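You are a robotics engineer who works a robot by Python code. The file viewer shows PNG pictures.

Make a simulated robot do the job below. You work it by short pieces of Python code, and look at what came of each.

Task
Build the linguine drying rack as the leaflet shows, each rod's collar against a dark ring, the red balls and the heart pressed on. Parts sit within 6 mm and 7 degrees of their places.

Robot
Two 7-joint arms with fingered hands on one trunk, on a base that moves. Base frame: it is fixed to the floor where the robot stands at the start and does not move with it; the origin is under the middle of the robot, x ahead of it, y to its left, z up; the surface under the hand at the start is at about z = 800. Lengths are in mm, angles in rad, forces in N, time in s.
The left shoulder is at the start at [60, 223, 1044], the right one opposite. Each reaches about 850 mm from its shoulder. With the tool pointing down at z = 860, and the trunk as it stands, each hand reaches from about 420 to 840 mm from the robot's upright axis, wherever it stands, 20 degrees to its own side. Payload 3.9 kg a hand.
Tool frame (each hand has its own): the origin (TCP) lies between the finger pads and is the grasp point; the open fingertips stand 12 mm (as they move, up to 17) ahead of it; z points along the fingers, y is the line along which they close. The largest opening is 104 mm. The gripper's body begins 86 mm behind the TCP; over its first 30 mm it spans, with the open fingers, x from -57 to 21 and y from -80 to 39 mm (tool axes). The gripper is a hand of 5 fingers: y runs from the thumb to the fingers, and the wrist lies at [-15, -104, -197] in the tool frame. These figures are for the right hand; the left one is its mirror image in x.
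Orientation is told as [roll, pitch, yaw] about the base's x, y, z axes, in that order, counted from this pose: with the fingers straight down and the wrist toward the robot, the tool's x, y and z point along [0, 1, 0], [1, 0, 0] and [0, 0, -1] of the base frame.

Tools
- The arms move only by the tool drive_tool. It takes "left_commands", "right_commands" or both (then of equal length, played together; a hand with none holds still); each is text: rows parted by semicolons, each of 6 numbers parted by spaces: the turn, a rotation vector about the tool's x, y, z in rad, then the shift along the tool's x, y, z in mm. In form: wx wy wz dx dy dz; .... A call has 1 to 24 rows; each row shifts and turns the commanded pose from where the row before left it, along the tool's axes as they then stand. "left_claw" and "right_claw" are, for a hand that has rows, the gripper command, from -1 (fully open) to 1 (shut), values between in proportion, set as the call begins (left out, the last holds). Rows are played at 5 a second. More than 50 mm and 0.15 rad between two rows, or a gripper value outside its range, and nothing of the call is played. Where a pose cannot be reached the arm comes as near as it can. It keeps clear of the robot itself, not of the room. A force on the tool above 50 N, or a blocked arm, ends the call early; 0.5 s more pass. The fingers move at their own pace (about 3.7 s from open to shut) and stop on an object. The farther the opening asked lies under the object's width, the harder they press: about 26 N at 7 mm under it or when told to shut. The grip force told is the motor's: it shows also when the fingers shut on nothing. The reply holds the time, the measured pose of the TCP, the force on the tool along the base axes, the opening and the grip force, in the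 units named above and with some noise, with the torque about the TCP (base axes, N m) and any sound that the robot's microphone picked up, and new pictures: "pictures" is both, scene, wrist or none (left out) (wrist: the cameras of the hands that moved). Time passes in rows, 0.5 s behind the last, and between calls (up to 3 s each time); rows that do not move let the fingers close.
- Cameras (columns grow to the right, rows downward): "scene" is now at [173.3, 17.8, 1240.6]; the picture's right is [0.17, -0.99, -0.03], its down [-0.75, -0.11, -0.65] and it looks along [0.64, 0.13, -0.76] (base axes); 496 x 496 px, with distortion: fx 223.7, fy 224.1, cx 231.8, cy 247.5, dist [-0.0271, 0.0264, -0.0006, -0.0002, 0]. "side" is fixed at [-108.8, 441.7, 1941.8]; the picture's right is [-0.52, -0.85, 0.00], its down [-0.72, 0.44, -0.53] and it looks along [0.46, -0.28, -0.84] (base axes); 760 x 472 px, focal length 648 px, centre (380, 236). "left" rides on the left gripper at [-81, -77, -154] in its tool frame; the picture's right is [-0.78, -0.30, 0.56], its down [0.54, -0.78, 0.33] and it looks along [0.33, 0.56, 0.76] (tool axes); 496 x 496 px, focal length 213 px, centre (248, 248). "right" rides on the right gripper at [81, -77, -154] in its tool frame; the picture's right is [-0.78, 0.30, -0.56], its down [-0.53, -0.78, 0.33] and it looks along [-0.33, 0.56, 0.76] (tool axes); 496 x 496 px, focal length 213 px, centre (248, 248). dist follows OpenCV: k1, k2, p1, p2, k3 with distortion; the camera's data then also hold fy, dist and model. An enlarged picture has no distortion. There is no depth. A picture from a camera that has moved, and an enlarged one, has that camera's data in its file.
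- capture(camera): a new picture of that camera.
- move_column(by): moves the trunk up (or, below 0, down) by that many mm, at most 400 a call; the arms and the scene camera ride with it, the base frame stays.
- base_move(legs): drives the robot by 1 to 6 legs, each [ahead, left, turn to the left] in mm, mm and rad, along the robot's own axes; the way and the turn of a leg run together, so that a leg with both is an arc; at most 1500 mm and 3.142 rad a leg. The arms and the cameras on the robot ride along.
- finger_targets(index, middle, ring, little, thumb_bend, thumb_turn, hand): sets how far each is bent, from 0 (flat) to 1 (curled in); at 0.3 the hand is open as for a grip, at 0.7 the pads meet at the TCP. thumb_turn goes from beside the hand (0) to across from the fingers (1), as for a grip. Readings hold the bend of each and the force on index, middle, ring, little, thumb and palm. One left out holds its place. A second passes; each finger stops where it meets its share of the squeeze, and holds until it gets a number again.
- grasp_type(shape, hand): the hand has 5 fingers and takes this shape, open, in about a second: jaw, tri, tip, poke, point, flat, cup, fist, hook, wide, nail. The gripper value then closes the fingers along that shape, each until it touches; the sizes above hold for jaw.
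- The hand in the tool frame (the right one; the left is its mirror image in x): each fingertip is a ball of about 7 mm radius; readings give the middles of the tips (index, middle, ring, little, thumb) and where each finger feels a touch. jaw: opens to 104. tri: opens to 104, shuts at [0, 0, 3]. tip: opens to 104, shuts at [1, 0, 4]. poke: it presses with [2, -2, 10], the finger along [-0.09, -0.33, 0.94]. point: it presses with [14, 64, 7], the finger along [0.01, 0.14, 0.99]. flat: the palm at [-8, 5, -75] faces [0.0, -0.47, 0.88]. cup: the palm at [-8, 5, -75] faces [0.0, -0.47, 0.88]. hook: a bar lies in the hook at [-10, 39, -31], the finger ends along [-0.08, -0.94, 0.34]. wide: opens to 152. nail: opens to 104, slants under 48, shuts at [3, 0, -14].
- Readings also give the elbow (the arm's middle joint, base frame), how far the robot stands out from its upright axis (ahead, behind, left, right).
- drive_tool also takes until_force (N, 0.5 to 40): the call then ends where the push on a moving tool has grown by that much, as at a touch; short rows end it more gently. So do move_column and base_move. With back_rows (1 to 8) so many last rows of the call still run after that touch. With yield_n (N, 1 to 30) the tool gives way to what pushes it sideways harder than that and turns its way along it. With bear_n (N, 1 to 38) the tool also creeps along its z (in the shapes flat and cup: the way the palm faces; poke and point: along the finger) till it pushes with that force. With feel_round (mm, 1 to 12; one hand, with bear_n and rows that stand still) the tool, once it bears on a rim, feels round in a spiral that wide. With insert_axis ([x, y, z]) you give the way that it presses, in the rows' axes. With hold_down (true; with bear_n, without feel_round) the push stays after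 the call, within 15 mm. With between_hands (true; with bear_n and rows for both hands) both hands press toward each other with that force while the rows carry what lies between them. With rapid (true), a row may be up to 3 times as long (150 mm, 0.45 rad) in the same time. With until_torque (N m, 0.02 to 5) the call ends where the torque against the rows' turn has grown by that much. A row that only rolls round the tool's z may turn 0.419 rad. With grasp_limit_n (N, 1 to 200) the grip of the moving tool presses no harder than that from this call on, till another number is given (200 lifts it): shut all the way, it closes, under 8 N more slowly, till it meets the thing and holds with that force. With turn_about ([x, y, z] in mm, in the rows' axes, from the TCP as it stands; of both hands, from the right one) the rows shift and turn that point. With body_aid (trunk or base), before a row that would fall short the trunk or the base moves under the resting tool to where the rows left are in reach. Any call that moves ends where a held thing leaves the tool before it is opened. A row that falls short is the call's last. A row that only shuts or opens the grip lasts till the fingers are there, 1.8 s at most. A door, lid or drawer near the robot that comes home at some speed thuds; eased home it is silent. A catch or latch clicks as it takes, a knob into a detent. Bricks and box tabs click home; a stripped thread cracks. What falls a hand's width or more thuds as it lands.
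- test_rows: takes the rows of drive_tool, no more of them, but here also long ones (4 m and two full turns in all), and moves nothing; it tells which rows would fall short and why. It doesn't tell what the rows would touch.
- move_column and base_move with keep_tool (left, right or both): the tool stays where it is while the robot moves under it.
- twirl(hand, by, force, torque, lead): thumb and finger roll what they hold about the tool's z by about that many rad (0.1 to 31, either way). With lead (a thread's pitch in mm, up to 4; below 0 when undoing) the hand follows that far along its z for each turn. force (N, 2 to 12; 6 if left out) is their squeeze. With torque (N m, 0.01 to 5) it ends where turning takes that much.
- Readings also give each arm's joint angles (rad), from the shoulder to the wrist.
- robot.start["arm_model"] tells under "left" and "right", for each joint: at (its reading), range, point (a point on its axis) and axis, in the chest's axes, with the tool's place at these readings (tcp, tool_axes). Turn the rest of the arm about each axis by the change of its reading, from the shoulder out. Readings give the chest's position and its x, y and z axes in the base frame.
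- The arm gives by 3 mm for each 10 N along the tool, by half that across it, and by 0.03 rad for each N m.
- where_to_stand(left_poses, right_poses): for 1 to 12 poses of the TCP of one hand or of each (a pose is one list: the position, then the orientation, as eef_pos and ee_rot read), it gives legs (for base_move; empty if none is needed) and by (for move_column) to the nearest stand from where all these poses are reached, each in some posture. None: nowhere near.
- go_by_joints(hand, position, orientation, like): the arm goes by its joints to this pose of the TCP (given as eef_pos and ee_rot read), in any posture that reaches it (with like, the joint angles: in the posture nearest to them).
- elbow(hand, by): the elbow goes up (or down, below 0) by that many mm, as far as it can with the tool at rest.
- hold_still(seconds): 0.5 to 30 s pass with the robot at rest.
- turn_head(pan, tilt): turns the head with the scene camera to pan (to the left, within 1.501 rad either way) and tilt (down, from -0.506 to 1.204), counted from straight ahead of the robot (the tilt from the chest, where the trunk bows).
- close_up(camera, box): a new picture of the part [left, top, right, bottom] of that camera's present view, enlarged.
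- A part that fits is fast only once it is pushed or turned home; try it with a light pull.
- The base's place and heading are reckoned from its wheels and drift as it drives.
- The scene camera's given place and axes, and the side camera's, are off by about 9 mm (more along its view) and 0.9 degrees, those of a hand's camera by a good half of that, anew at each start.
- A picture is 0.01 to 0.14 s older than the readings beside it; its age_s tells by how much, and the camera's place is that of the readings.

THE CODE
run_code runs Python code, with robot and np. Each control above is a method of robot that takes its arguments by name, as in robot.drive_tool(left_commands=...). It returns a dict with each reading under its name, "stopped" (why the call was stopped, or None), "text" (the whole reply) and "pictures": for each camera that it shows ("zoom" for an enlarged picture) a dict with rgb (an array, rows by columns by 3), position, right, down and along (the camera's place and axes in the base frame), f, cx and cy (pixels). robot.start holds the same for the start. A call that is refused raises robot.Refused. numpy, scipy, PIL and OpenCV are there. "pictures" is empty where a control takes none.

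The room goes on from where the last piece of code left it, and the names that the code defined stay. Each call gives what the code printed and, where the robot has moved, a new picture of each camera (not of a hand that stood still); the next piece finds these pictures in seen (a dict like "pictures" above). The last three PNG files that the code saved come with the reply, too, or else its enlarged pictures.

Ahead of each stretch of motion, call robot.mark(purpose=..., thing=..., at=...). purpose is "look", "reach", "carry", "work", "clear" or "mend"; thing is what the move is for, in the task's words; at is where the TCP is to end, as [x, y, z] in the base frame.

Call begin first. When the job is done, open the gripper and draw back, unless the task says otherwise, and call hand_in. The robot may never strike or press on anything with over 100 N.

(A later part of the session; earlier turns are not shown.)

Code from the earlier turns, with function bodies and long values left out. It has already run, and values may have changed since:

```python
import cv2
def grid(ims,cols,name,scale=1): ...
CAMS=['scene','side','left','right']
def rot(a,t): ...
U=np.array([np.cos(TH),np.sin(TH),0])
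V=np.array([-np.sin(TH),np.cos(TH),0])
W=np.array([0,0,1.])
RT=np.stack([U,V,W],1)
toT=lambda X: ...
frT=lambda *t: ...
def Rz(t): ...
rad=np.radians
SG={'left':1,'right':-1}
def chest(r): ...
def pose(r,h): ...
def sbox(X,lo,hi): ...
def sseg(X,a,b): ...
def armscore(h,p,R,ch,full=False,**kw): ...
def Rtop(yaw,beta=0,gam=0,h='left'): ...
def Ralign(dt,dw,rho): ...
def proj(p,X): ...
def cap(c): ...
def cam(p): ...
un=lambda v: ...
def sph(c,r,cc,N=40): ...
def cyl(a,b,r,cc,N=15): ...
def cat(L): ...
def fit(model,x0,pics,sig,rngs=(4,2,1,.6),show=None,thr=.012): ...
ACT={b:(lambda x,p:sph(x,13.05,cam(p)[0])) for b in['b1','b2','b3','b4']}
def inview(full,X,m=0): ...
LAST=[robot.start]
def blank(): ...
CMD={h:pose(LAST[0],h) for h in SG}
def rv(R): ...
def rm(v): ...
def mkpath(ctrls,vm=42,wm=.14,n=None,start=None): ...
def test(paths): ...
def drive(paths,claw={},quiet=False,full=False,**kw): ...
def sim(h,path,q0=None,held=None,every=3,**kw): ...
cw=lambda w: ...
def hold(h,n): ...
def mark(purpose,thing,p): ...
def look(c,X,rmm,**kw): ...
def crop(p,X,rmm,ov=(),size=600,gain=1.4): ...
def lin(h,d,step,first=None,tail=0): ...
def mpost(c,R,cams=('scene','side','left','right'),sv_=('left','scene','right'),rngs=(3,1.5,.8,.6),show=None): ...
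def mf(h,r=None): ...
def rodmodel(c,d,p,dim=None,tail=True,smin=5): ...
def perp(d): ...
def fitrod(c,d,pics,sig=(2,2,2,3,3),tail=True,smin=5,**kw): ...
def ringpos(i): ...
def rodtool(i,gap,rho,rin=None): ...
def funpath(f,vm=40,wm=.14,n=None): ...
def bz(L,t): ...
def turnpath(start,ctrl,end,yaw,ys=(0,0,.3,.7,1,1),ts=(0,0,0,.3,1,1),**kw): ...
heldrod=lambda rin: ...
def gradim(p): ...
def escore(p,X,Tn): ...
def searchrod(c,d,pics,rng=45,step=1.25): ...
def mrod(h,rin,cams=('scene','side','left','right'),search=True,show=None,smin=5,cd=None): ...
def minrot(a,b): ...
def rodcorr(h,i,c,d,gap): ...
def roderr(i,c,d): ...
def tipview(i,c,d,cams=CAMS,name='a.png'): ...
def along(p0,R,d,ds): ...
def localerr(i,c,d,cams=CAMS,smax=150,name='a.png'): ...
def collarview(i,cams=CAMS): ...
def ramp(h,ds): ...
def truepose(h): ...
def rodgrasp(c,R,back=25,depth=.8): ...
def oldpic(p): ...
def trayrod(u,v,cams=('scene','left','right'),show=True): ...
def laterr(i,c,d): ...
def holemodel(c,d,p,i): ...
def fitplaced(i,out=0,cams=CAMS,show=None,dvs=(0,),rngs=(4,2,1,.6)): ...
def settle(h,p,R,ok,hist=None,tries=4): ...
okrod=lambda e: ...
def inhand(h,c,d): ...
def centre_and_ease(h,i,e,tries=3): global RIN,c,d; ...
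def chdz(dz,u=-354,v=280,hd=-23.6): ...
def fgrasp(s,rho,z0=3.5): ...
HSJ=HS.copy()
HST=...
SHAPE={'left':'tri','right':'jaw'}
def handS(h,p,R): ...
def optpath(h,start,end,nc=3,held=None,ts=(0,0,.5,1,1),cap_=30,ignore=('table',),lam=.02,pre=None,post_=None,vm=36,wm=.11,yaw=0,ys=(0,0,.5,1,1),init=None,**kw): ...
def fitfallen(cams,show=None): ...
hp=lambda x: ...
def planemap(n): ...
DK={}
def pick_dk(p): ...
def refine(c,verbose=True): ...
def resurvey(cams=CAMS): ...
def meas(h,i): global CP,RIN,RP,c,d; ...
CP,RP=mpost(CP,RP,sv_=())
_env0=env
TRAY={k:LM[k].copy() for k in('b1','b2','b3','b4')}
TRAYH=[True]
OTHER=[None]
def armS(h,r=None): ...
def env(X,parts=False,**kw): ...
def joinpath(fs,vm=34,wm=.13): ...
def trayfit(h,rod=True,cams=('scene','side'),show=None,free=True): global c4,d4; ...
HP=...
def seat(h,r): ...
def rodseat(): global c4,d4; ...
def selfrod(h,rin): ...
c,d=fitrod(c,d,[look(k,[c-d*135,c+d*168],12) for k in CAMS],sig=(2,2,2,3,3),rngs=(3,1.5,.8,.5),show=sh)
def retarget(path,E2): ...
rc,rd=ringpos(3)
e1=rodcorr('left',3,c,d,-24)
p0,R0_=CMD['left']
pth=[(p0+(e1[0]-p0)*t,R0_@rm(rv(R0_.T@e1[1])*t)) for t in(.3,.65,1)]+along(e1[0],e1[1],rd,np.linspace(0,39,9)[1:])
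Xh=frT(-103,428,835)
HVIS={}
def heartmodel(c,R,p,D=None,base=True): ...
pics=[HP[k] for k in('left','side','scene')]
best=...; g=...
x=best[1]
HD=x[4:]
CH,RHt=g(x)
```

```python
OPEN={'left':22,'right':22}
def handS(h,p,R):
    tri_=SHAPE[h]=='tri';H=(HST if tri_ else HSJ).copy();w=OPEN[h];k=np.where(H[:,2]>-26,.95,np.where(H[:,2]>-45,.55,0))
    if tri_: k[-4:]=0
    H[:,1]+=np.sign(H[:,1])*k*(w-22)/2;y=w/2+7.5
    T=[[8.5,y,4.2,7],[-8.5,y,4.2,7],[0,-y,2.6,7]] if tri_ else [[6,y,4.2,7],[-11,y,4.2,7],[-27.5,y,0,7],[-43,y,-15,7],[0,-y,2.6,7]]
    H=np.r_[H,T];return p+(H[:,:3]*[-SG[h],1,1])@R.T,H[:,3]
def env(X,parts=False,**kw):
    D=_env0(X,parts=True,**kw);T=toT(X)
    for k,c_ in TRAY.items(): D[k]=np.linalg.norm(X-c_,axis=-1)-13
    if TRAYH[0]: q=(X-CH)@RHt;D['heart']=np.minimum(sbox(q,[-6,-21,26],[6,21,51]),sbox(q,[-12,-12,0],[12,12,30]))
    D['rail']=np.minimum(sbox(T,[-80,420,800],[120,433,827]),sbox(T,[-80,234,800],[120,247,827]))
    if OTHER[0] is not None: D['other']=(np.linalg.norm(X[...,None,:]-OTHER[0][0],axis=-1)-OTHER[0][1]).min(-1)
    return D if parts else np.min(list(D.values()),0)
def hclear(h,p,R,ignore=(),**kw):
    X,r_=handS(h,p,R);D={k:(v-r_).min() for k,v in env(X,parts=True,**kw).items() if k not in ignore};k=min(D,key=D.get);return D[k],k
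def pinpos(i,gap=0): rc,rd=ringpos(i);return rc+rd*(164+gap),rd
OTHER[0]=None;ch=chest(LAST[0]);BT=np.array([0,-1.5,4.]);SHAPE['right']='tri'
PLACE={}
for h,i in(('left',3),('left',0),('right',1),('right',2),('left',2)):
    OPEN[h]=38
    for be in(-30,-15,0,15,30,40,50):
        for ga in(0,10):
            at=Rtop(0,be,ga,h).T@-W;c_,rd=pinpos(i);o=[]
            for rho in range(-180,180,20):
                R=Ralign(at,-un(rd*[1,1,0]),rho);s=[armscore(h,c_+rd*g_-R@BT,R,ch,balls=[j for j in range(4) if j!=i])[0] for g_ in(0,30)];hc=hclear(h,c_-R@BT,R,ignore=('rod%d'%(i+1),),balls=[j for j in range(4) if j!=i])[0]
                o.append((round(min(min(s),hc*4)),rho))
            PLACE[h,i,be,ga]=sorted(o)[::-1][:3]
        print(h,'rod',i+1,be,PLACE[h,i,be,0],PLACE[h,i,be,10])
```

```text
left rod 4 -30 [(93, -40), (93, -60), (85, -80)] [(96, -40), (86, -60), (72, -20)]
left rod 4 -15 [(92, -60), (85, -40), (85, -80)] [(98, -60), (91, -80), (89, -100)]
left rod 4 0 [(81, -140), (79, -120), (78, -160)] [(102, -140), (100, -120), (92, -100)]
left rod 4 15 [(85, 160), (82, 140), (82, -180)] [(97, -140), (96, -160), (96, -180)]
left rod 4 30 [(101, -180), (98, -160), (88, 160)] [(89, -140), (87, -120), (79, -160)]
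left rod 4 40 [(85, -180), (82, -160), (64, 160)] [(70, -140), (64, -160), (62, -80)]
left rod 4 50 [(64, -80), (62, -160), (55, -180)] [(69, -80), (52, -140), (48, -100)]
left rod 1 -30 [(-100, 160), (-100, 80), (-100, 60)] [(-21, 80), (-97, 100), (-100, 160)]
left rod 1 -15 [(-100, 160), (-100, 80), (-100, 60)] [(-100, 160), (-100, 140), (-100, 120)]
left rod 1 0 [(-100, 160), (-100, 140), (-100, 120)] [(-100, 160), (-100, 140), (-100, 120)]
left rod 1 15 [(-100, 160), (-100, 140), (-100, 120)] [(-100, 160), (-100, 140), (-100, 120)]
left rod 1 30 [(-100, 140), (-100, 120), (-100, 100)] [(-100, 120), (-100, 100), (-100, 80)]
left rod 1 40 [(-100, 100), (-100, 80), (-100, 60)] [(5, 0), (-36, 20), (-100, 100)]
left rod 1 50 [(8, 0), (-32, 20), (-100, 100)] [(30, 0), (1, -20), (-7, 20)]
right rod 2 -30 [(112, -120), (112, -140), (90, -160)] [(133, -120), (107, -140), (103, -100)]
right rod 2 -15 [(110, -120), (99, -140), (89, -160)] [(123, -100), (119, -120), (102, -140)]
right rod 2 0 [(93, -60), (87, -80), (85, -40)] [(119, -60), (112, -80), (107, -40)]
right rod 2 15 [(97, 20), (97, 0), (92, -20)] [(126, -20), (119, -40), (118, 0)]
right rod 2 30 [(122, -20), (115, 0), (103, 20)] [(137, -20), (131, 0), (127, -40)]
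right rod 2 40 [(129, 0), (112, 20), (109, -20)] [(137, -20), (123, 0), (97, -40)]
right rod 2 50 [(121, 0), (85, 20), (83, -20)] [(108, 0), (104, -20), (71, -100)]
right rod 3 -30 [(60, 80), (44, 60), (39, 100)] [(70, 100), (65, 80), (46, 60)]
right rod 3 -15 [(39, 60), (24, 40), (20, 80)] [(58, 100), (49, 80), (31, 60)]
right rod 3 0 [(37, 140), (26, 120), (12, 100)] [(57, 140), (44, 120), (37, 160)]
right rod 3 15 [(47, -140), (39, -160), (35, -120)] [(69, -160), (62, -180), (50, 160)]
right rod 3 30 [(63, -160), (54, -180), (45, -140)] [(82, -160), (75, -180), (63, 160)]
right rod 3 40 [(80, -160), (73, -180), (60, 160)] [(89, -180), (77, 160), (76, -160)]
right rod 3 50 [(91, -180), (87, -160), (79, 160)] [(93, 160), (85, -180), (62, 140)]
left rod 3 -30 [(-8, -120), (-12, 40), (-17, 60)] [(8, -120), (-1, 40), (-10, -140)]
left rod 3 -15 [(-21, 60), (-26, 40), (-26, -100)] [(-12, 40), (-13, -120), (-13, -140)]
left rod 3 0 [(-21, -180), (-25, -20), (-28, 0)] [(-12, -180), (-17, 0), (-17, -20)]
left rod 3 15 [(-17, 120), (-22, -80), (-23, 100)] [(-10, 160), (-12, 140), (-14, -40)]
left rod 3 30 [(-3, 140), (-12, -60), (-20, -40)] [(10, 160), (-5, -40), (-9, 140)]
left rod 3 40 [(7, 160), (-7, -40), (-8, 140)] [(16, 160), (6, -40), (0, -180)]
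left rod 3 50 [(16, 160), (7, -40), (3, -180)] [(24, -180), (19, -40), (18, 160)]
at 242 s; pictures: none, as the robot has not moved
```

```python
for h,b in(('left','b4'),('left','b3'),('left','b2'),('right','b1'),('right','b2')):
    for be,ga in((-15,0),(0,0),(15,0),(30,0),(40,10),(50,10)):
        o=[]
        for yaw in range(-180,180,15):
            R=Rtop(yaw,be,ga,h);p=TRAY[b]-R@BT;hc,k=hclear(h,p,R,ignore=(b,'table')+(('b2','b4') if b=='b3' else ()));s=min(armscore(h,p+W*z,R,ch)[0] for z in(0,40));X,r_=handS(h,p,R)
            o.append((round(min(s,hc*5)),yaw,round(s),round(hc),k))
        print(h,b,be,ga,'low %.1f'%((X[:,2]-r_).min()-808.2),sorted(o)[::-1][:4])
NP=un(np.array([0,-.47,.883]))
def palmpose(h,X,n,rho,x=-14):
    """palm point at X facing n; rho=0: index side up"""
    up=rot(n,rad(rho))@un(W-n*(n@W));ix=np.array([-SG[h],0,0.]);R=np.stack([n,up,np.cross(n,up)],1)@np.stack([NP,ix,np.cross(NP,ix)],1).T
    return X-R@[x*-SG[h],5,-75],R
for h,i in(('right',3),('left',1),('left',2),('right',0)):
    OPEN[h]=96;rc,rd=ringpos(i);n=un(rd*[1,1,0]);o=[]
    for rho in range(-90,91,30):
        p,R=palmpose(h,rc-n*132.5,n,rho);bl=[j for j in range(4)];o.append((rho,round(armscore(h,p,R,ch,balls=bl)[0]),round(hclear(h,p,R,ignore=('rod%d'%(i+1),),balls=bl)[0])))
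    print(h,'palm rod',i+1,o)
SHAPE['right']='jaw'
```

```text
left b4 -15 0 low 0.5 [(27, -45, 31, 5, 'heart'), (23, -30, 23, 11, 'heart'), (15, -15, 15, 19, 'heart'), (9, 150, 13, 2, 'heart')]
left b4 0 0 low 2.7 [(21, 165, 24, 4, 'heart'), (18, 150, 18, 8, 'heart'), (10, 135, 10, 5, 'heart'), (10, -45, 10, 2, 'heart')]
left b4 15 0 low 0.5 [(37, 165, 37, 8, 'heart'), (32, 150, 32, 14, 'heart'), (27, 135, 27, 9, 'heart'), (16, -180, 40, 3, 'heart')]
left b4 30 0 low -1.5 [(45, -150, 50, 9, 'heart'), (41, 135, 41, 12, 'heart'), (28, 120, 44, 6, 'heart'), (25, -135, 47, 5, 'heart')]
left b4 40 10 low -0.4 [(73, 135, 73, 15, 'heart'), (43, 120, 57, 9, 'heart'), (19, -135, 19, 5, 'heart'), (13, 105, 52, 3, 'heart')]
left b4 50 10 low -0.6 [(51, 135, 51, 15, 'heart'), (50, 120, 56, 10, 'heart'), (16, -135, 16, 6, 'heart'), (2, -120, 42, 0, 'heart')]
left b3 -15 0 low 0.5 [(38, -150, 38, 21, 'heart'), (38, -165, 38, 27, 'heart'), (37, -180, 37, 34, 'heart'), (36, -135, 36, 14, 'heart')]
left b3 0 0 low 2.7 [(27, 165, 27, 28, 'heart'), (27, -180, 27, 31, 'heart'), (25, 150, 25, 20, 'heart'), (25, -165, 25, 24, 'heart')]
left b3 15 0 low 0.5 [(30, 150, 30, 11, 'heart'), (29, 165, 29, 17, 'heart'), (28, 135, 30, 6, 'heart'), (26, -180, 26, 23, 'heart')]
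left b3 30 0 low -1.5 [(36, 165, 41, 7, 'heart'), (35, -180, 35, 12, 'heart'), (24, 45, 24, 5, 'heart'), (21, -165, 29, 4, 'heart')]
left b3 40 10 low -0.4 [(39, -180, 57, 8, 'heart'), (30, 45, 30, 9, 'heart'), (21, 30, 21, 15, 'heart'), (16, -165, 40, 3, 'press')]
left b3 50 10 low -0.6 [(27, 45, 27, 10, 'heart'), (26, -90, 26, 8, 'heart'), (23, -75, 23, 13, 'heart'), (20, 30, 20, 16, 'heart')]
left b2 -15 0 low 0.5 [(50, -165, 50, 22, 'rail'), (50, -180, 50, 25, 'b3'), (47, -150, 47, 20, 'rail'), (42, -135, 42, 22, 'b3')]
left b2 0 0 low 2.7 [(39, 165, 39, 17, 'b3'), (39, 150, 39, 10, 'b3'), (37, -180, 37, 25, 'b3'), (33, -165, 33, 32, 'b3')]
left b2 15 0 low 0.5 [(38, 150, 40, 8, 'b3'), (37, 165, 37, 16, 'b3'), (31, -180, 31, 25, 'b3'), (25, 60, 25, 6, 'b3')]
left b2 30 0 low -1.5 [(44, 165, 44, 13, 'b3'), (38, 45, 38, 14, 'b3'), (36, -180, 36, 22, 'b3'), (34, 30, 34, 21, 'b3')]
left b2 40 10 low -0.4 [(64, 165, 72, 13, 'b3'), (63, -180, 63, 19, 'heart'), (52, -165, 52, 15, 'heart'), (32, -150, 41, 6, 'heart')]
left b2 50 10 low -0.6 [(43, 165, 62, 9, 'heart'), (13, -180, 66, 3, 'heart'), (8, 15, 8, 23, 'b1'), (8, -75, 8, 2, 'b3')]
right b1 -15 0 low 0.5 [(9, -15, 9, 5, 'rail'), (-4, 150, -4, 12, 'rail'), (-7, 135, -7, 3, 'rod2'), (-10, 165, -10, 6, 'rail')]
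right b1 0 0 low 2.7 [(15, 90, 28, 3, 'rail'), (6, 105, 6, 11, 'rod2'), (-1, 165, -1, 9, 'rail'), (-5, -180, -5, 2, 'rail')]
right b1 15 0 low 0.5 [(34, 90, 37, 7, 'rail'), (28, 105, 28, 15, 'rail'), (25, 120, 25, 22, 'rail'), (1, 135, 1, 6, 'rod2')]
right b1 30 0 low -1.5 [(39, 105, 39, 16, 'rail'), (29, 90, 29, 8, 'rail'), (22, 120, 22, 23, 'rail'), (11, 135, 11, 24, 'rail')]
right b1 40 10 low -0.4 [(30, 90, 30, 9, 'rail'), (21, 105, 21, 16, 'rail'), (5, 75, 5, 2, 'rail'), (-3, 120, -3, 2, 'rod1')]
right b1 50 10 low -0.6 [(34, 105, 34, 17, 'rail'), (34, 90, 34, 10, 'rail'), (-11, 120, -11, 9, 'rod1'), (-12, 75, -12, 3, 'rail')]
right b2 -15 0 low 0.5 [(30, 60, 30, 6, 'b3'), (18, 15, 18, 22, 'rail'), (13, 45, 13, 13, 'b3'), (10, 30, 10, 20, 'b3')]
right b2 0 0 low 2.7 [(4, 30, 4, 20, 'b3'), (0, 75, 10, 0, 'b3'), (-1, 45, -1, 13, 'b3'), (-5, 105, 18, -1, 'b3')]
right b2 15 0 low 0.5 [(14, 150, 14, 10, 'b3'), (14, 135, 19, 3, 'b3'), (1, 165, 1, 17, 'b3'), (-2, 105, 31, 0, 'b3')]
right b2 30 0 low -1.5 [(24, 135, 31, 5, 'b3'), (14, 150, 14, 11, 'b3'), (9, 165, 9, 15, 'rod2'), (7, 120, 38, 1, 'b3')]
right b2 40 10 low -0.4 [(30, 135, 30, 8, 'b3'), (24, 120, 48, 5, 'b3'), (17, 105, 29, 3, 'b3'), (-11, 150, -11, 13, 'b3')]
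right b2 50 10 low -0.6 [(34, 135, 34, 9, 'b3'), (29, 120, 45, 6, 'b3'), (14, 105, 32, 3, 'b3'), (12, 150, 12, 13, 'rail')]
right palm rod 4 [(-90, 9, -21), (-60, 57, -8), (-30, 82, 2), (0, 106, 7), (30, 100, -4), (60, 109, -1), (90, 104, -9)]
left palm rod 2 [(-90, 34, -21), (-60, 12, -14), (-30, 14, 4), (0, 40, 13), (30, 55, 1), (60, 1, -3), (90, -10, -9)]
left palm rod 3 [(-90, 81, -9), (-60, 109, -1), (-30, 83, -4), (0, 45, 7), (30, 6, 2), (60, -22, -17), (90, -100, -21)]
right palm rod 1 [(-90, 6, -9), (-60, 15, -3), (-30, 22, 2), (0, 7, 13), (30, 20, 2), (60, 31, -15), (90, 24, -21)]
at 242 s; pictures: none, as the robot has not moved
```

```python
_env1=env;EXTRA={}
def env(X,parts=False,**kw):
    D=_env1(X,parts=True,**kw)
    for k,(a,b,r_) in EXTRA.items(): D[k]=sseg(X,a,b)-r_
    return D if parts else np.min(list(D.values()),0)
rc,rd=ringpos(3);dd=un(rd+W*.04);c4=rc+rd*16-dd*119.7
EXTRA['r4']=(c4-dd*127,c4+dd*160,6)
OPEN.update(left=38,right=96);SHAPE.update(left='tri',right='jaw');OTHER[0]=None
BT=np.array([0,-1.2,5.3]);R=Rtop(180,0,4);G=(TRAY['b3']-R@BT,R);Gp=(G[0]+W*30,R)
p0,R0_=CMD['left'];s1=(p0-R0_[:,2]*22-V*4,R0_)
pl=optpath('left',s1,Gp,nrods=3,pre=W*70+U*10,post_=W*70,yaw=-180,ys=(0,0,.4,.8,1,1),ts=(0,0,.5,1,1),init=[frT(60,60,1230),frT(20,330,1080)],vm=38,wm=.145,cap_=45,lam=.02,ignore=('table','b2','b3','rail','heart'))
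pl=[(p0-R0_[:,2]*7-V*1,R0_),s1]+pl;print(len(pl));sim('left',pl,nrods=3,every=3)
n4=un(rd*[1,1,0]);PR=palmpose('right',c4-dd*132.5-n4*14,n4,0,x=-18);print(toT(PR[0]))
pr=optpath('right',CMD['right'],PR,nrods=3,pre=-V*100,post_=-V*35-W*10,ts=(0,0,.3,1,1,1),init=[frT(0,-230,930),frT(20,-260,1040)],vm=18,wm=.1,cap_=25,lam=.02,ignore=('table',))
print(len(pr));sim('right',pr,nrods=3,every=2);test({'right':pr});test({'left':pl});blank()
```

```text
ctrl [[82.0, 210.0, 1334.0], [-76.0, 84.0, 933.0]]
27
0 T [   4.  -78. 1078.] q [ 1.77  0.08 -1.65  1.49  1.41 -1.67  1.97] dq 0.02 arm 50 hand post 11 
3 T [  17.  -51. 1137.] q [ 1.87  0.19 -1.59  1.57  1.47 -1.69  1.79] dq 0.12 arm 47 hand post 37 
6 T [  22.   14. 1167.] q [ 1.96  0.45 -1.58  1.85  1.52 -1.55  1.41] dq 0.13 arm 69 hand post 45 
9 T [  15.   67. 1159.] q [ 2.02  0.68 -1.64  2.06  1.58 -1.32  1.  ] dq 0.14 arm 67 hand post 41 
12 T [   1.  112. 1129.] q [ 2.06  0.88 -1.77  2.22  1.67 -1.07  0.52] dq 0.17 arm 44 hand post 52 
15 T [ -21.  156. 1083.] q [ 2.04  1.04 -1.92  2.32  1.82 -0.9  -0.08] dq 0.21 arm 29 hand rod2 58 
18 T [ -48.  204. 1024.] q [ 1.89  1.16 -2.    2.36  1.95 -0.89 -0.72] dq 0.21 arm 23 hand rod2 48 
21 T [-78. 265. 955.] q [ 1.56  1.26 -1.93  2.36  1.94 -1.02 -1.27] dq 0.17 arm 24 hand rod2 86 
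24 T [-105.  348.  883.] q [ 1.45  1.31 -2.16  2.31  1.83 -1.09 -1.75] dq 0.15 arm 30 hand b3 48 
26 T [-108.  367.  853.] q [ 1.42  1.3  -2.23  2.26  1.79 -1.05 -1.85] dq 0.09 arm 38 hand b3 20 
[  31.65 -197.75 1075.84]
ctrl [[82.0, -46.0, 971.0], [-132.0, -278.0, 978.0]]
20
0 T [ -0.  -9. 933.] q [ 0.36  0.25 -0.37  1.36  1.8  -1.2  -0.04] dq 0.04 arm 82 hand rod1 23 
2 T [  5. -43. 937.] q [ 0.41  0.26 -0.32  1.27  1.82 -1.25 -0.07] dq 0.04 arm 87 hand rod2 28 
4 T [ 10. -75. 948.] q [ 0.44  0.28 -0.28  1.24  1.84 -1.26 -0.05] dq 0.03 arm 91 hand rod2 24 
6 T [   6. -107.  960.] q [ 0.42  0.31 -0.21  1.26  1.86 -1.24 -0.01] dq 0.03 arm 96 hand rod2 28 
8 T [  -3. -137.  974.] q [ 0.4   0.34 -0.15  1.3   1.87 -1.23  0.03] dq 0.03 arm 101 hand rod2 43 
10 T [ -12. -167.  989.] q [ 0.38  0.37 -0.08  1.33  1.87 -1.21  0.08] dq 0.03 arm 106 hand r4 36 
12 T [ -16. -196. 1007.] q [ 0.38  0.4  -0.03  1.35  1.88 -1.19  0.14] dq 0.03 arm 110 hand r4 25 
14 T [  -9. -217. 1033.] q [ 0.41  0.42 -0.02  1.37  1.87 -1.14  0.22] dq 0.04 arm 113 hand r4 24 
16 T [  13. -218. 1058.] q [ 0.46  0.42 -0.06  1.39  1.84 -1.07  0.3 ] dq 0.04 arm 114 hand r4 22 
18 T [  31. -202. 1074.] q [ 0.49  0.4  -0.1   1.43  1.8  -1.01  0.37] dq 0.03 arm 112 hand r4 9 
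19 T [  32. -198. 1076.] q [ 0.48  0.4  -0.11  1.45  1.79 -1.    0.38] dq 0.02 arm 111 hand r4 9 
every row is in reach
right fingertips at the last pose, as now bent (base frame): [[705.0, -289.0, 1080.0], [704.0, -290.0, 1064.0], [704.0, -294.0, 1047.0], [696.0, -304.0, 1033.0], [664.0, -281.0, 1075.0]]
every row is in reach
left fingertips at the last pose, as now bent (base frame): [[391.0, 226.0, 849.0], [395.0, 211.0, 849.0], [417.0, 199.0, 918.0], [422.0, 188.0, 923.0], [413.0, 223.0, 848.0]]
at 242 s; pictures: scene, side, z.png
```

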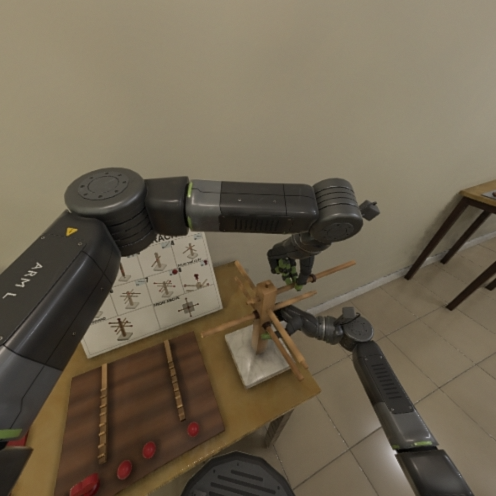

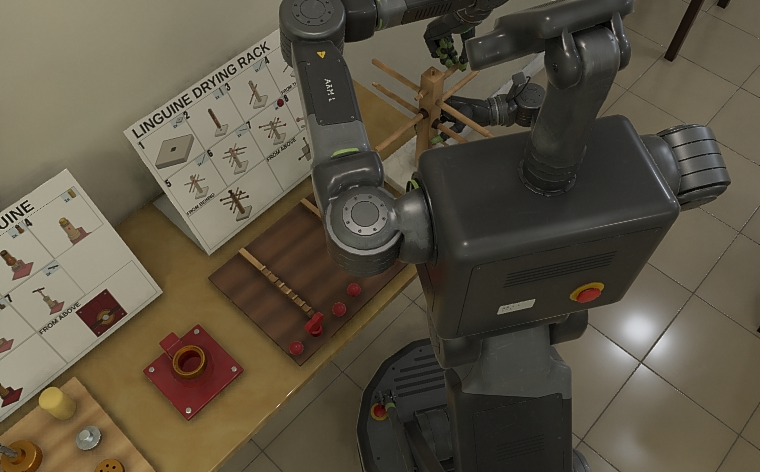

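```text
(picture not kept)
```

```python
def pad(pa,n,before=0,h=None): return ([CMD[h]]*before if before else [])+list(pa)+[pa[-1]]*(n-len(pa)-before)
mark('clear','fourth rod',s1[0])
r=drive({'left':hold('left',3),'right':hold('right',3)},claw={'left':cw(38),'right':cw(98)},quiet=True)
mark('reach','fourth rod',PR[0])
r=drive({'left':pl,'right':pad(pr,len(pl),3,'right')},full=True)
for k in CAMS: refine(k)
CP,RP=mpost(CP,RP,cams=('scene','side','right'),sv_=())
sh=[];c,d=fitplaced(3,103.5,cams=('scene','side','right'),dvs=(-2,0,2),show=sh)
tp=truepose('right');print('tail in hand',(c-d*132.5-tp[0])@tp[1])
X=c-d*132.5;grid([crop(look(k,X,90),X,85,gain=1.6) for k in('scene','right')],3,'a.png')
```

```text
left err T [-1.34  2.02 -1.13] deg [-0.3  -0.19  0.14]
right err T [ 0.08 -0.88 -1.38] deg [-0.02  0.09 -0.11]
left err T [-1.29 -1.39 -2.05] deg [-0.11 -0.22  0.18]
right err T [-1.28 -1.42 -2.94] deg [0.17 0.04 0.1 ]
t 251.3 stopped: None []
left T [-108.91  365.11  851.4 ] rot [ 0.   -0.07 -2.88] F [ 1.18 -0.22  0.9 ] M [0.03 0.   0.  ] w 37.8 g 0.0 
   q [0.909, 1.339, -1.667, 2.267, 1.709, -1.18, -1.803] ff [0.1, 0.1, 0.1, 0.0, 0.0, 0.1]
   tips [[-8.9, 26.3, 4.3], [8.0, 26.0, 3.3], [25.0, -6.5, -54.5], [36.5, -8.0, -61.4], [0.4, -27.4, 3.1]] []
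right T [  30.37 -199.17 1072.9 ] rot [ 1.57  0.   -0.22] F [-0.46 -0.19  1.1 ] M [0. 0. 0.] w 95.6 g 0.0 
   q [0.478, 0.417, -0.115, 1.443, 1.812, -1.002, 0.372] ff [0.0, 0.1, 0.0, 0.0, 0.0, 0.1]
   tips [[5.6, 53.9, 4.2], [-11.3, 57.9, 3.5], [-28.1, 57.3, -0.3], [-42.4, 55.3, -18.4], [-1.0, -56.1, 1.5]] []
scene [('L', 94), ('M', 6)] dk [-0.13  0.29 -0.2 ] [ 0.34 -1.31 -0.84] res 0.05
side [('L', 91), ('M', 1)] dk [-0.09 -0.17 -0.03] [-0.15  0.07 -0.01] res 0.05
left no features
right [('L', 56), ('M', 2)] dk [-0.96  0.88  1.18] [-2.77  1.08  0.27] res 0.04
post [-0.15  0.2   0.02] [0.09 0.03 0.55] (555, 0.13)
rod 4 out 103.6 centre [-0.11  0.02] tip off [0.95 4.77] (318, 0.19)
tail in hand [-12.48   2.01 -60.97]
at 251 s; pictures: scene, right, left, side, a.png
```

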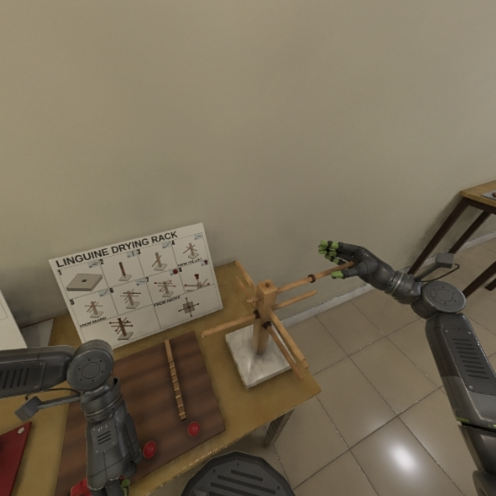

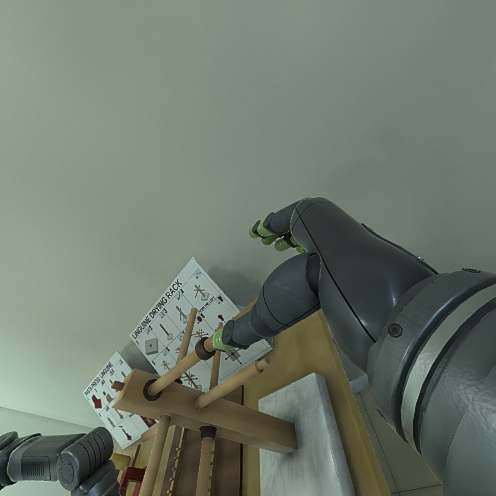

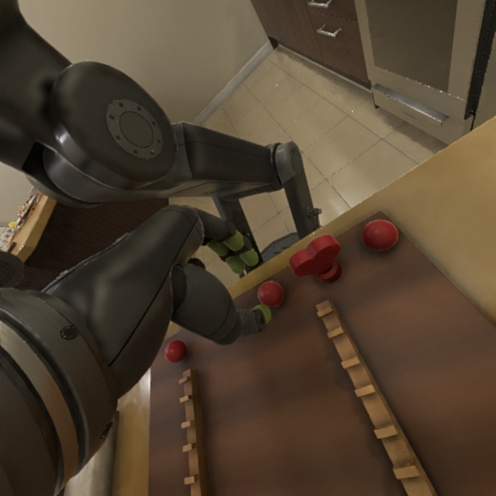

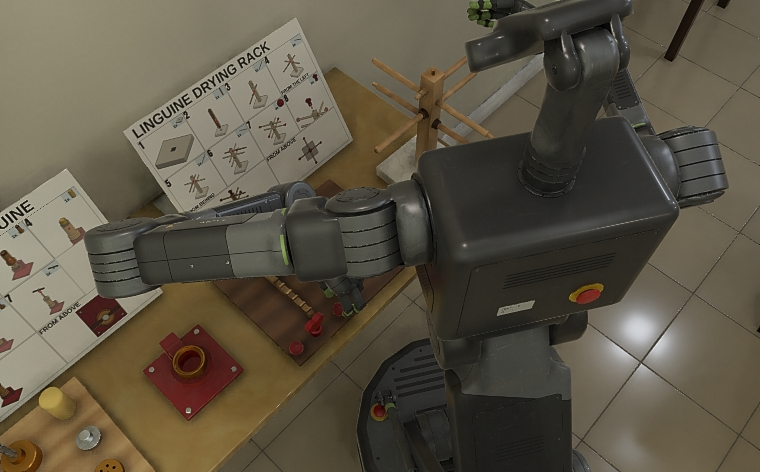

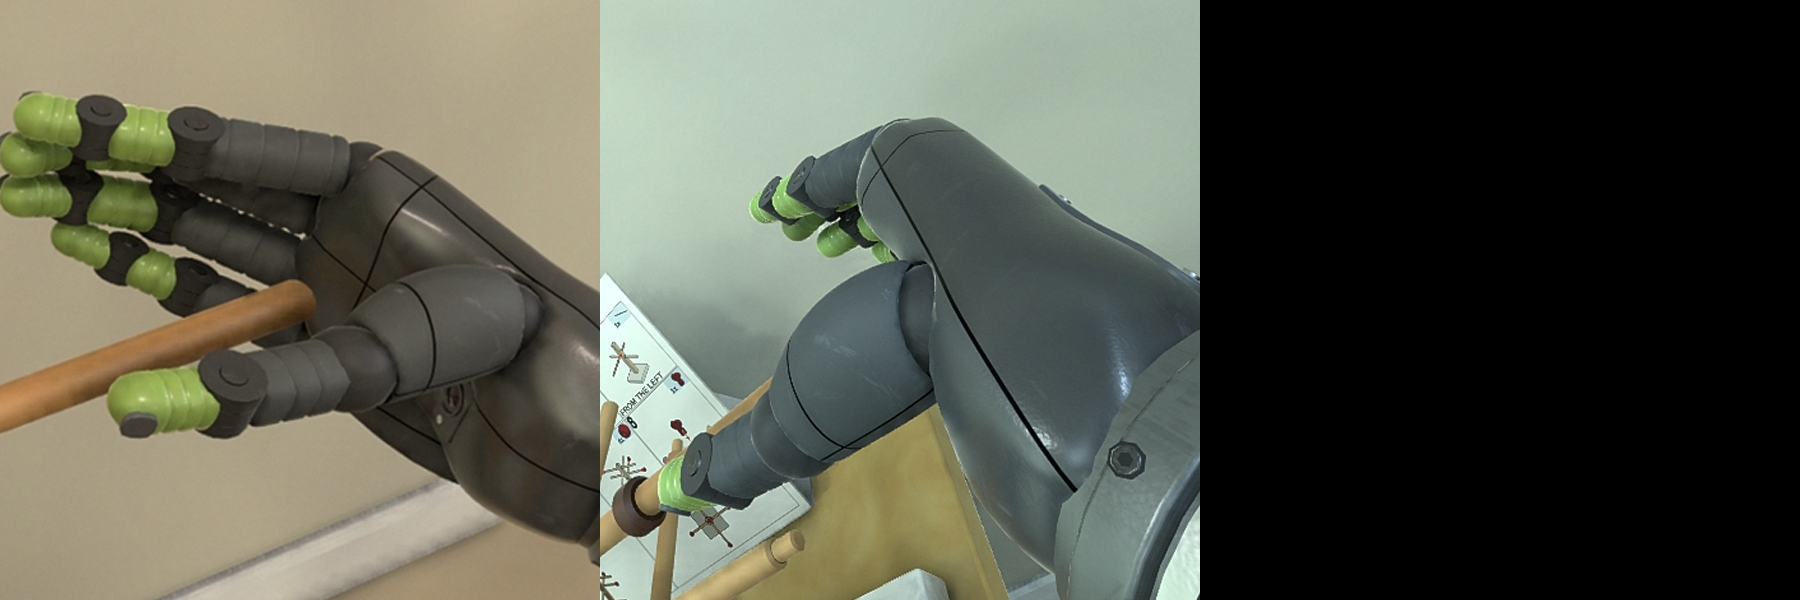

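```python
def visible(k,X):
    """not hidden by the camera's own hand (rough)"""
    if k not in('left','right'): return True
    p,R=pose(LAST[0],k);S_,r_=handS(k,p,R);m=np.abs((S_-p)@R)[:,2]<145;S_,r_=S_[m],r_[m];c0=p+R@[-81*SG[k],-77,-154];d_=un(X-c0);t=np.clip((S_-c0)@d_,0,np.linalg.norm(X-c0));return (np.linalg.norm(c0+t[:,None]*d_-S_,axis=1)-r_).min()>0
def traycam(h,skip=(),show=None):
    full=cap(h);pics=[];HVIS.clear()
    for b,X in list(TRAY.items())+([('heart',CH+W*26)] if TRAYH[0] else []):
        if b not in skip and inview(full,X,8) and visible(h,X): p=look(h,X,22 if b!='heart' else 36);p['what']=b;pics.append(p)
    def model(x,p): p['dk']=x;return heartmodel(CH,RHt,p) if p['what']=='heart' else sph(TRAY[p['what']],12.95,cam(p)[0],48)
    x=fit(model,np.zeros(6),pics,[.9,.9,.9,.002,.002,.002],rngs=(4,2.5,1.2,.7,.5),show=show)
    DK[(h,)+tuple(np.round(full['position'],3))]=x.copy();print([p['what'] for p in pics],'dk',x[:3],x[3:]*1000,fit.q)
for k in list(ACT): ACT.pop(k)
traycam('left');tl=truepose('left');print('ball in hand',(TRAY['b3']-tl[0])@tl[1]);res0=tl[0]-CMD['left'][0];print(res0@RT)
ss=[2,8,14,24,36,48,60,72,84,95,104,109];zz=[3,6,7,7.6,8.3,9,9.7,10.4,11,11.6,12.2,12.5]
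pr=ramp('right',[n4*s+W*z for s,z in zip(ss,zz)])
EXTRA.clear();print(hclear('right',pr[-1][0]+n4*9,pr[-1][1],nrods=3))
tgt=(G[0]-res0*.6,G[1])
mark('work','fourth rod',pr[-1][0]+n4*8)
r=drive({'right':pr,'left':pad(mkpath({'left':[(tgt[0]+W*16,G[1]),tgt]},n=6)['left'],12)},full=True)
resurvey(('scene','side','right'));CP,RP=mpost(CP,RP,cams=('scene','side','right'),sv_=())
c,d=fitplaced(3,9,cams=('scene','side','right'),dvs=(-8,-6,-4,-2,0,2,4,6,8))
tp=truepose('right');print('tail in hand',(c-d*132.5-tp[0])@tp[1])
traycam('left');tl=truepose('left');print('ball in hand',(TRAY['b3']-tl[0])@tl[1])
X=c-d*132.5;grid([crop(look(k,X,90),X,85,gain=1.6) for k in('scene','right')]+[crop(look('left',TRAY['b3'],45),TRAY['b3'],42,gain=2)],3,'a.png')
```

```text
['b3', 'b4', 'heart'] dk [-0.36 -0.32 -0.06] [-0.72  1.48  0.15] (186, 0.05)
ball in hand [-1.36 -4.39 33.29]
[-1.4  -1.33 -1.87]
(np.float64(20.057538683722875), 'rod2')
right err T [-0.24 -0.66 -0.84] deg [0.11 0.07 0.1 ]
left err T [-1.54 -0.38 -1.67] deg [-0.11 -0.28  0.12]
t 254.1 stopped: None []
right T [  30.89  -89.42 1087.5 ] rot [ 1.57  0.   -0.22] F [ 0.13 -0.66 -0.8 ] M [-0.02 -0.   -0.01] w 95.6 g 0.0 
   q [0.342, 0.377, -0.241, 1.792, 1.574, -0.798, 0.637] ff [0.0, 0.0, 0.0, 0.0, 0.0, 0.4]
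   tips [[5.6, 53.9, 4.2], [-11.3, 57.9, 3.5], [-28.1, 57.3, -0.3], [-42.4, 55.3, -18.4], [-1.0, -56.1, 1.5]] []
left T [-108.32  366.92  822.9 ] rot [ 0.   -0.07 -2.88] F [-0.52 -0.38 -0.7 ] M [ 0.02  0.   -0.02] w 37.8 g 0.1 
   q [0.895, 1.293, -1.733, 2.194, 1.679, -1.119, -1.841] ff [0.0, 0.0, 0.1, 0.1, 0.0, 0.0]
   tips [[-8.9, 26.3, 4.3], [8.0, 26.0, 3.3], [25.0, -6.5, -54.5], [36.5, -8.0, -61.4], [0.4, -27.4, 3.1]] []
post [-0.01  0.03 -0.2 ] [ 0.07 -0.01  0.22] (546, 0.13)
rod 4 out 13.5 centre [-0.14 -0.12] tip off [-3.95  4.88] (316, 0.21)
tail in hand [-25.59   3.03 -83.64]
['b3', 'b4', 'heart'] dk [ 0.65 -0.63  0.7 ] [-0.66  1.3  -0.86] (186, 0.07)
ball in hand [ 1.18 -2.33  3.85]
at 254 s; pictures: scene, right, left, side, a.png
```

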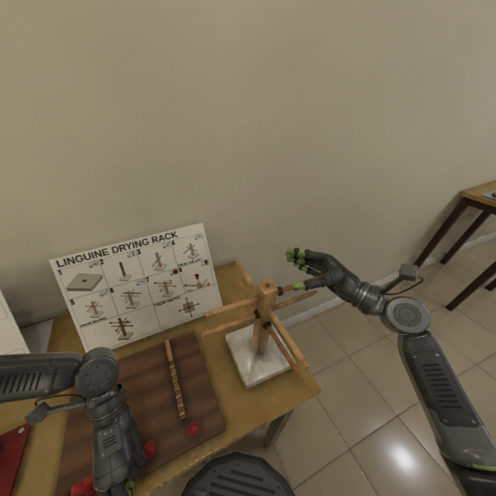

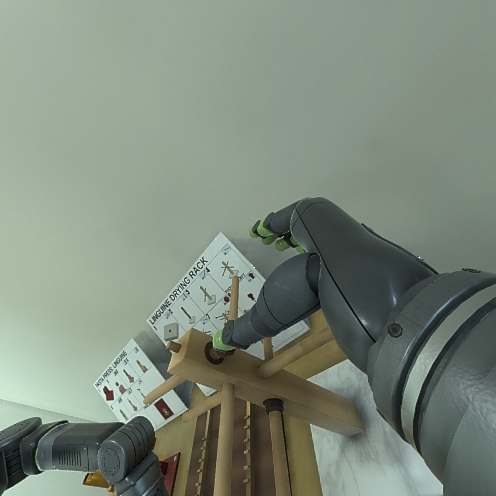

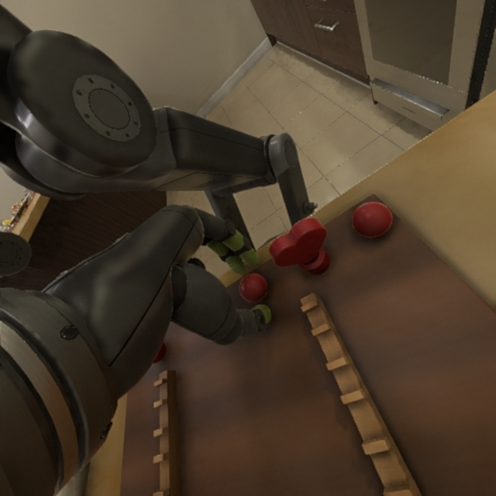

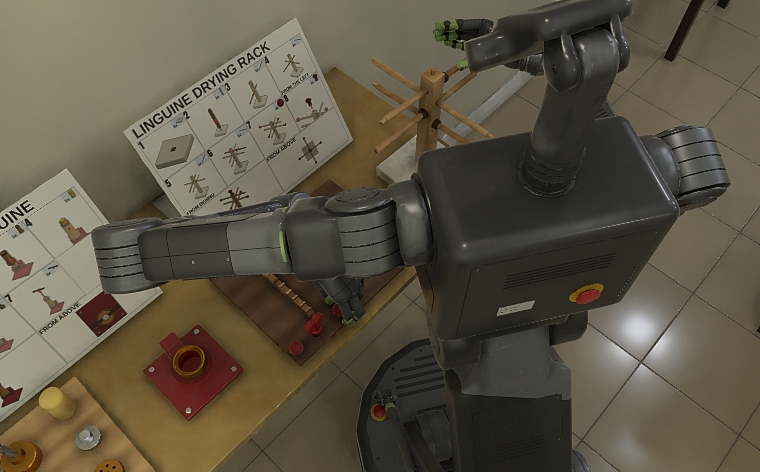

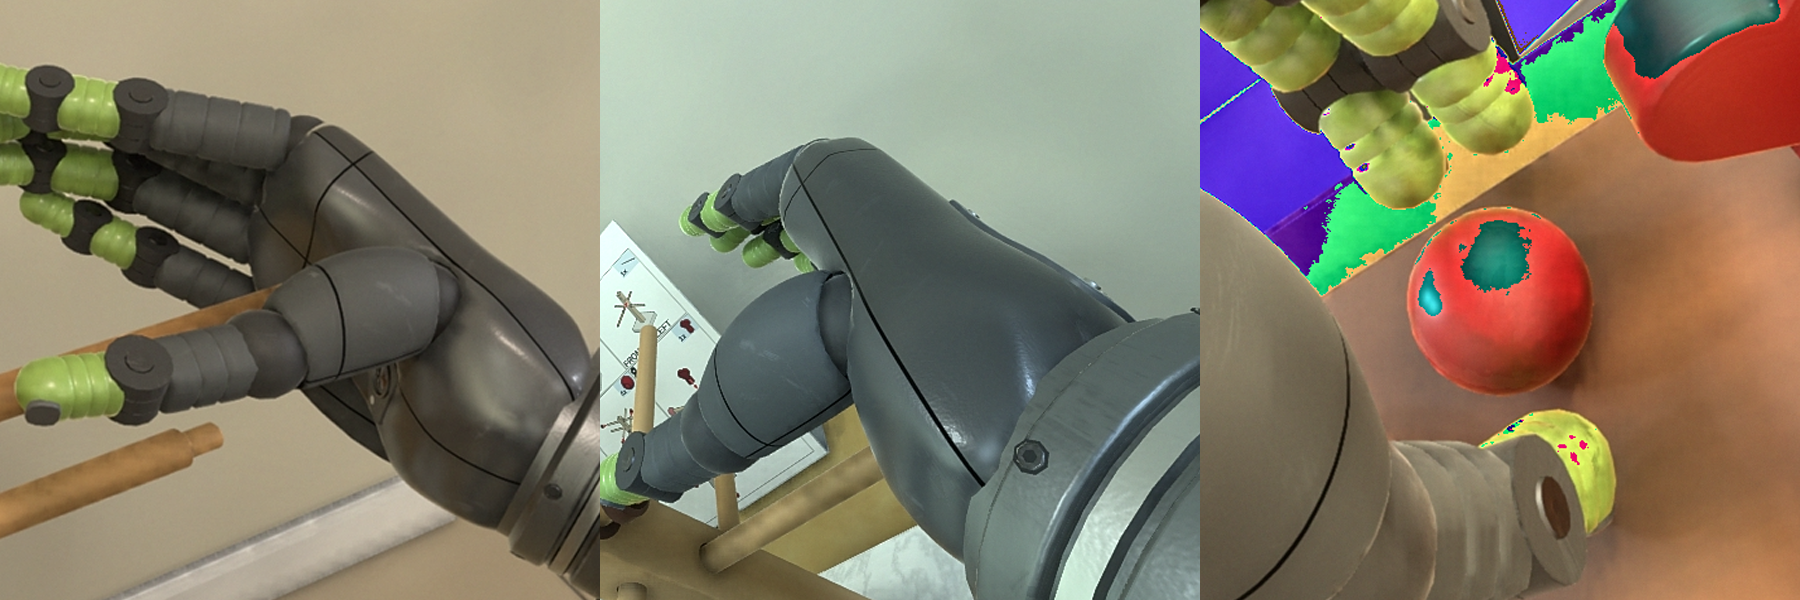

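```python
tp=truepose('right')
def ortho(p,x0):
    yy,zz=np.meshgrid(np.linspace(-110,90,600),np.linspace(20,-180,600));X=tp[0]+np.stack([np.full_like(yy,x0),yy,zz],-1)@tp[1].T;uv=(proj(p,X)-.5).astype(np.float32)
    im=cv2.remap(np.clip(p['rgb']*1.7,0,255).astype(np.uint8),uv[...,0],uv[...,1],cv2.INTER_CUBIC)
    f=lambda y,z:(int((y+110)*3),int((20-z)*3))
    for y,z,col in((5,-75,(0,255,255)),(3,-83.6,(255,0,0))): cv2.circle(im,f(y,z),4,col,-1)
    cv2.line(im,f(-104,-197),f(-104+.6*220,-197+.8*220),(255,255,0),1);return im
ps_=look('scene',tp[0]+tp[1]@[0,-10,-80],130);pr_=pick_dk(cap('right'))
grid([ortho(ps_,15),ortho(ps_,-45),ortho(pr_,18)],3,'a.png')
```

```text
at 254 s; pictures: a.png
```

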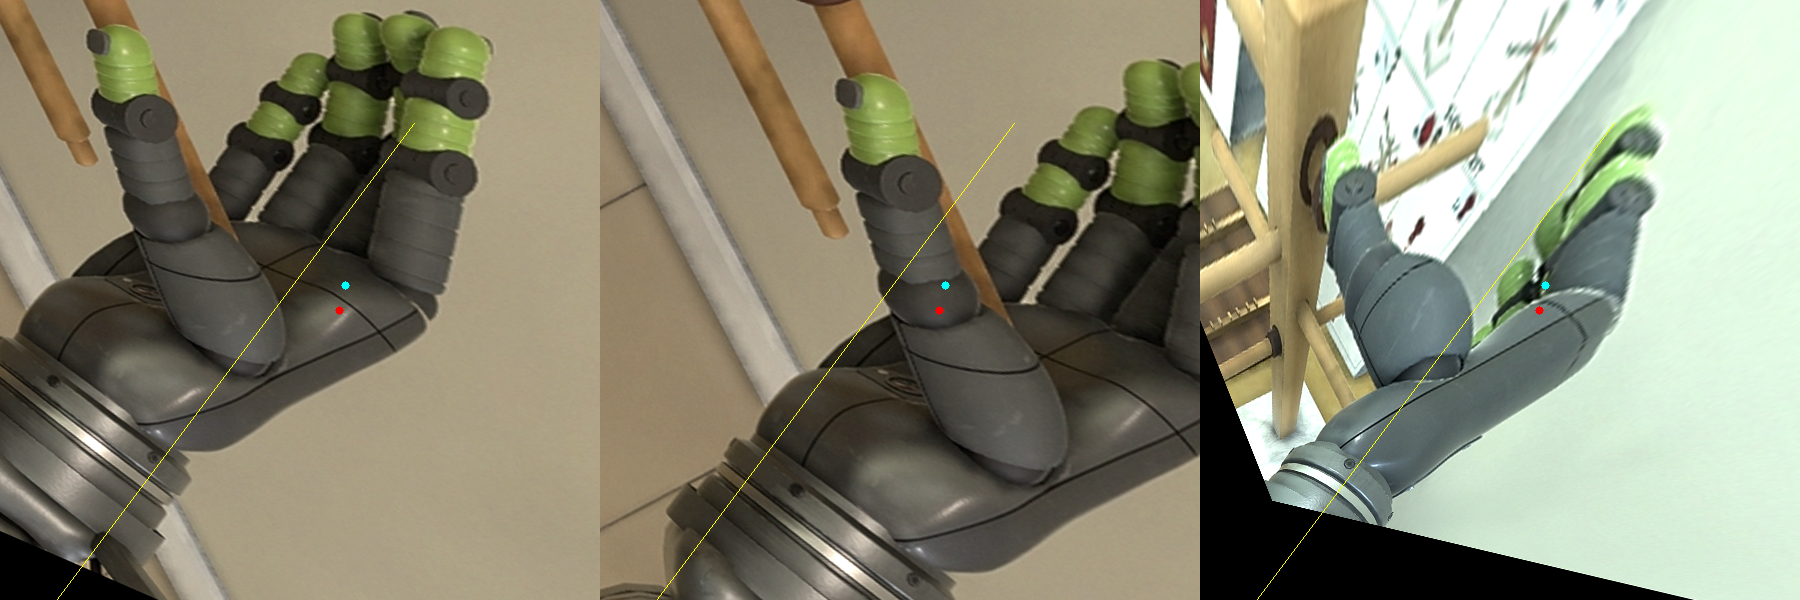

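```python
bt=(TRAY['b3']-tl[0])@tl[1];R=CMD['left'][1];dl=R@((bt-BT)*.75)
r=drive({'right':ramp('right',[n4*s+U*u_ for s,u_ in((3,2),(8,4.5),(12,6),(13.8,6))]),'left':ramp('left',[dl]*4)})
resurvey(('scene','side','right'));CP,RP=mpost(CP,RP,cams=('scene','side','right'),sv_=())
c,d=fitplaced(3,0,cams=('scene','side','right'),dvs=(0,2,4))
tp=truepose('right');a=(c-d*132.5-tp[0])@tp[1];print('tail in hand',a,a@NP,toT(c-d*132.5))
traycam('left');tl=truepose('left');print('ball in hand',(TRAY['b3']-tl[0])@tl[1]);collarview(3,cams=('scene','side','right'))
```

```text
right err T [ 0.36 -1.   -1.84] deg [0.11 0.07 0.1 ]
left err T [-1.01  0.52 -1.39] deg [-0.11 -0.28  0.12]
t 255.3 stopped: None []
right T [  37.42  -75.96 1086.5 ] rot [ 1.57  0.   -0.22] F [-0.2 -1.5  0.4] M [-0.1   0.01  0.06] w 95.6 g 0.1 
   q [0.346, 0.358, -0.269, 1.803, 1.531, -0.777, 0.665] ff [0.0, 0.0, 0.0, 0.0, 0.0, 1.6]
left T [-106.86  366.94  824.2 ] rot [ 0.   -0.07 -2.88] F [-1.27 -0.49  0.3 ] M [-0.02 -0.05 -0.01] w 37.8 g 0.1 
   q [0.899, 1.293, -1.73, 2.194, 1.682, -1.122, -1.841] ff [0.0, 0.0, 0.0, 0.0, 0.0, 0.0]
post [ 0.04 -0.01 -0.15] [ 0.05 -0.    0.38] (544, 0.12)
rod 4 out 0.8 centre [0.44 0.27] tip off [1.5 3.9] (308, 0.24)
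tail in hand [-22.97   3.05 -81.91] -73.73692519678998 [   2.07 -149.66 1064.31]
['b3', 'b4', 'heart'] dk [ 0.68 -0.06 -0.13] [-1.23  1.82 -2.33] (186, 0.07)
ball in hand [1.26 0.1  5.56]
at 255 s; pictures: scene, right, side, a.png
```

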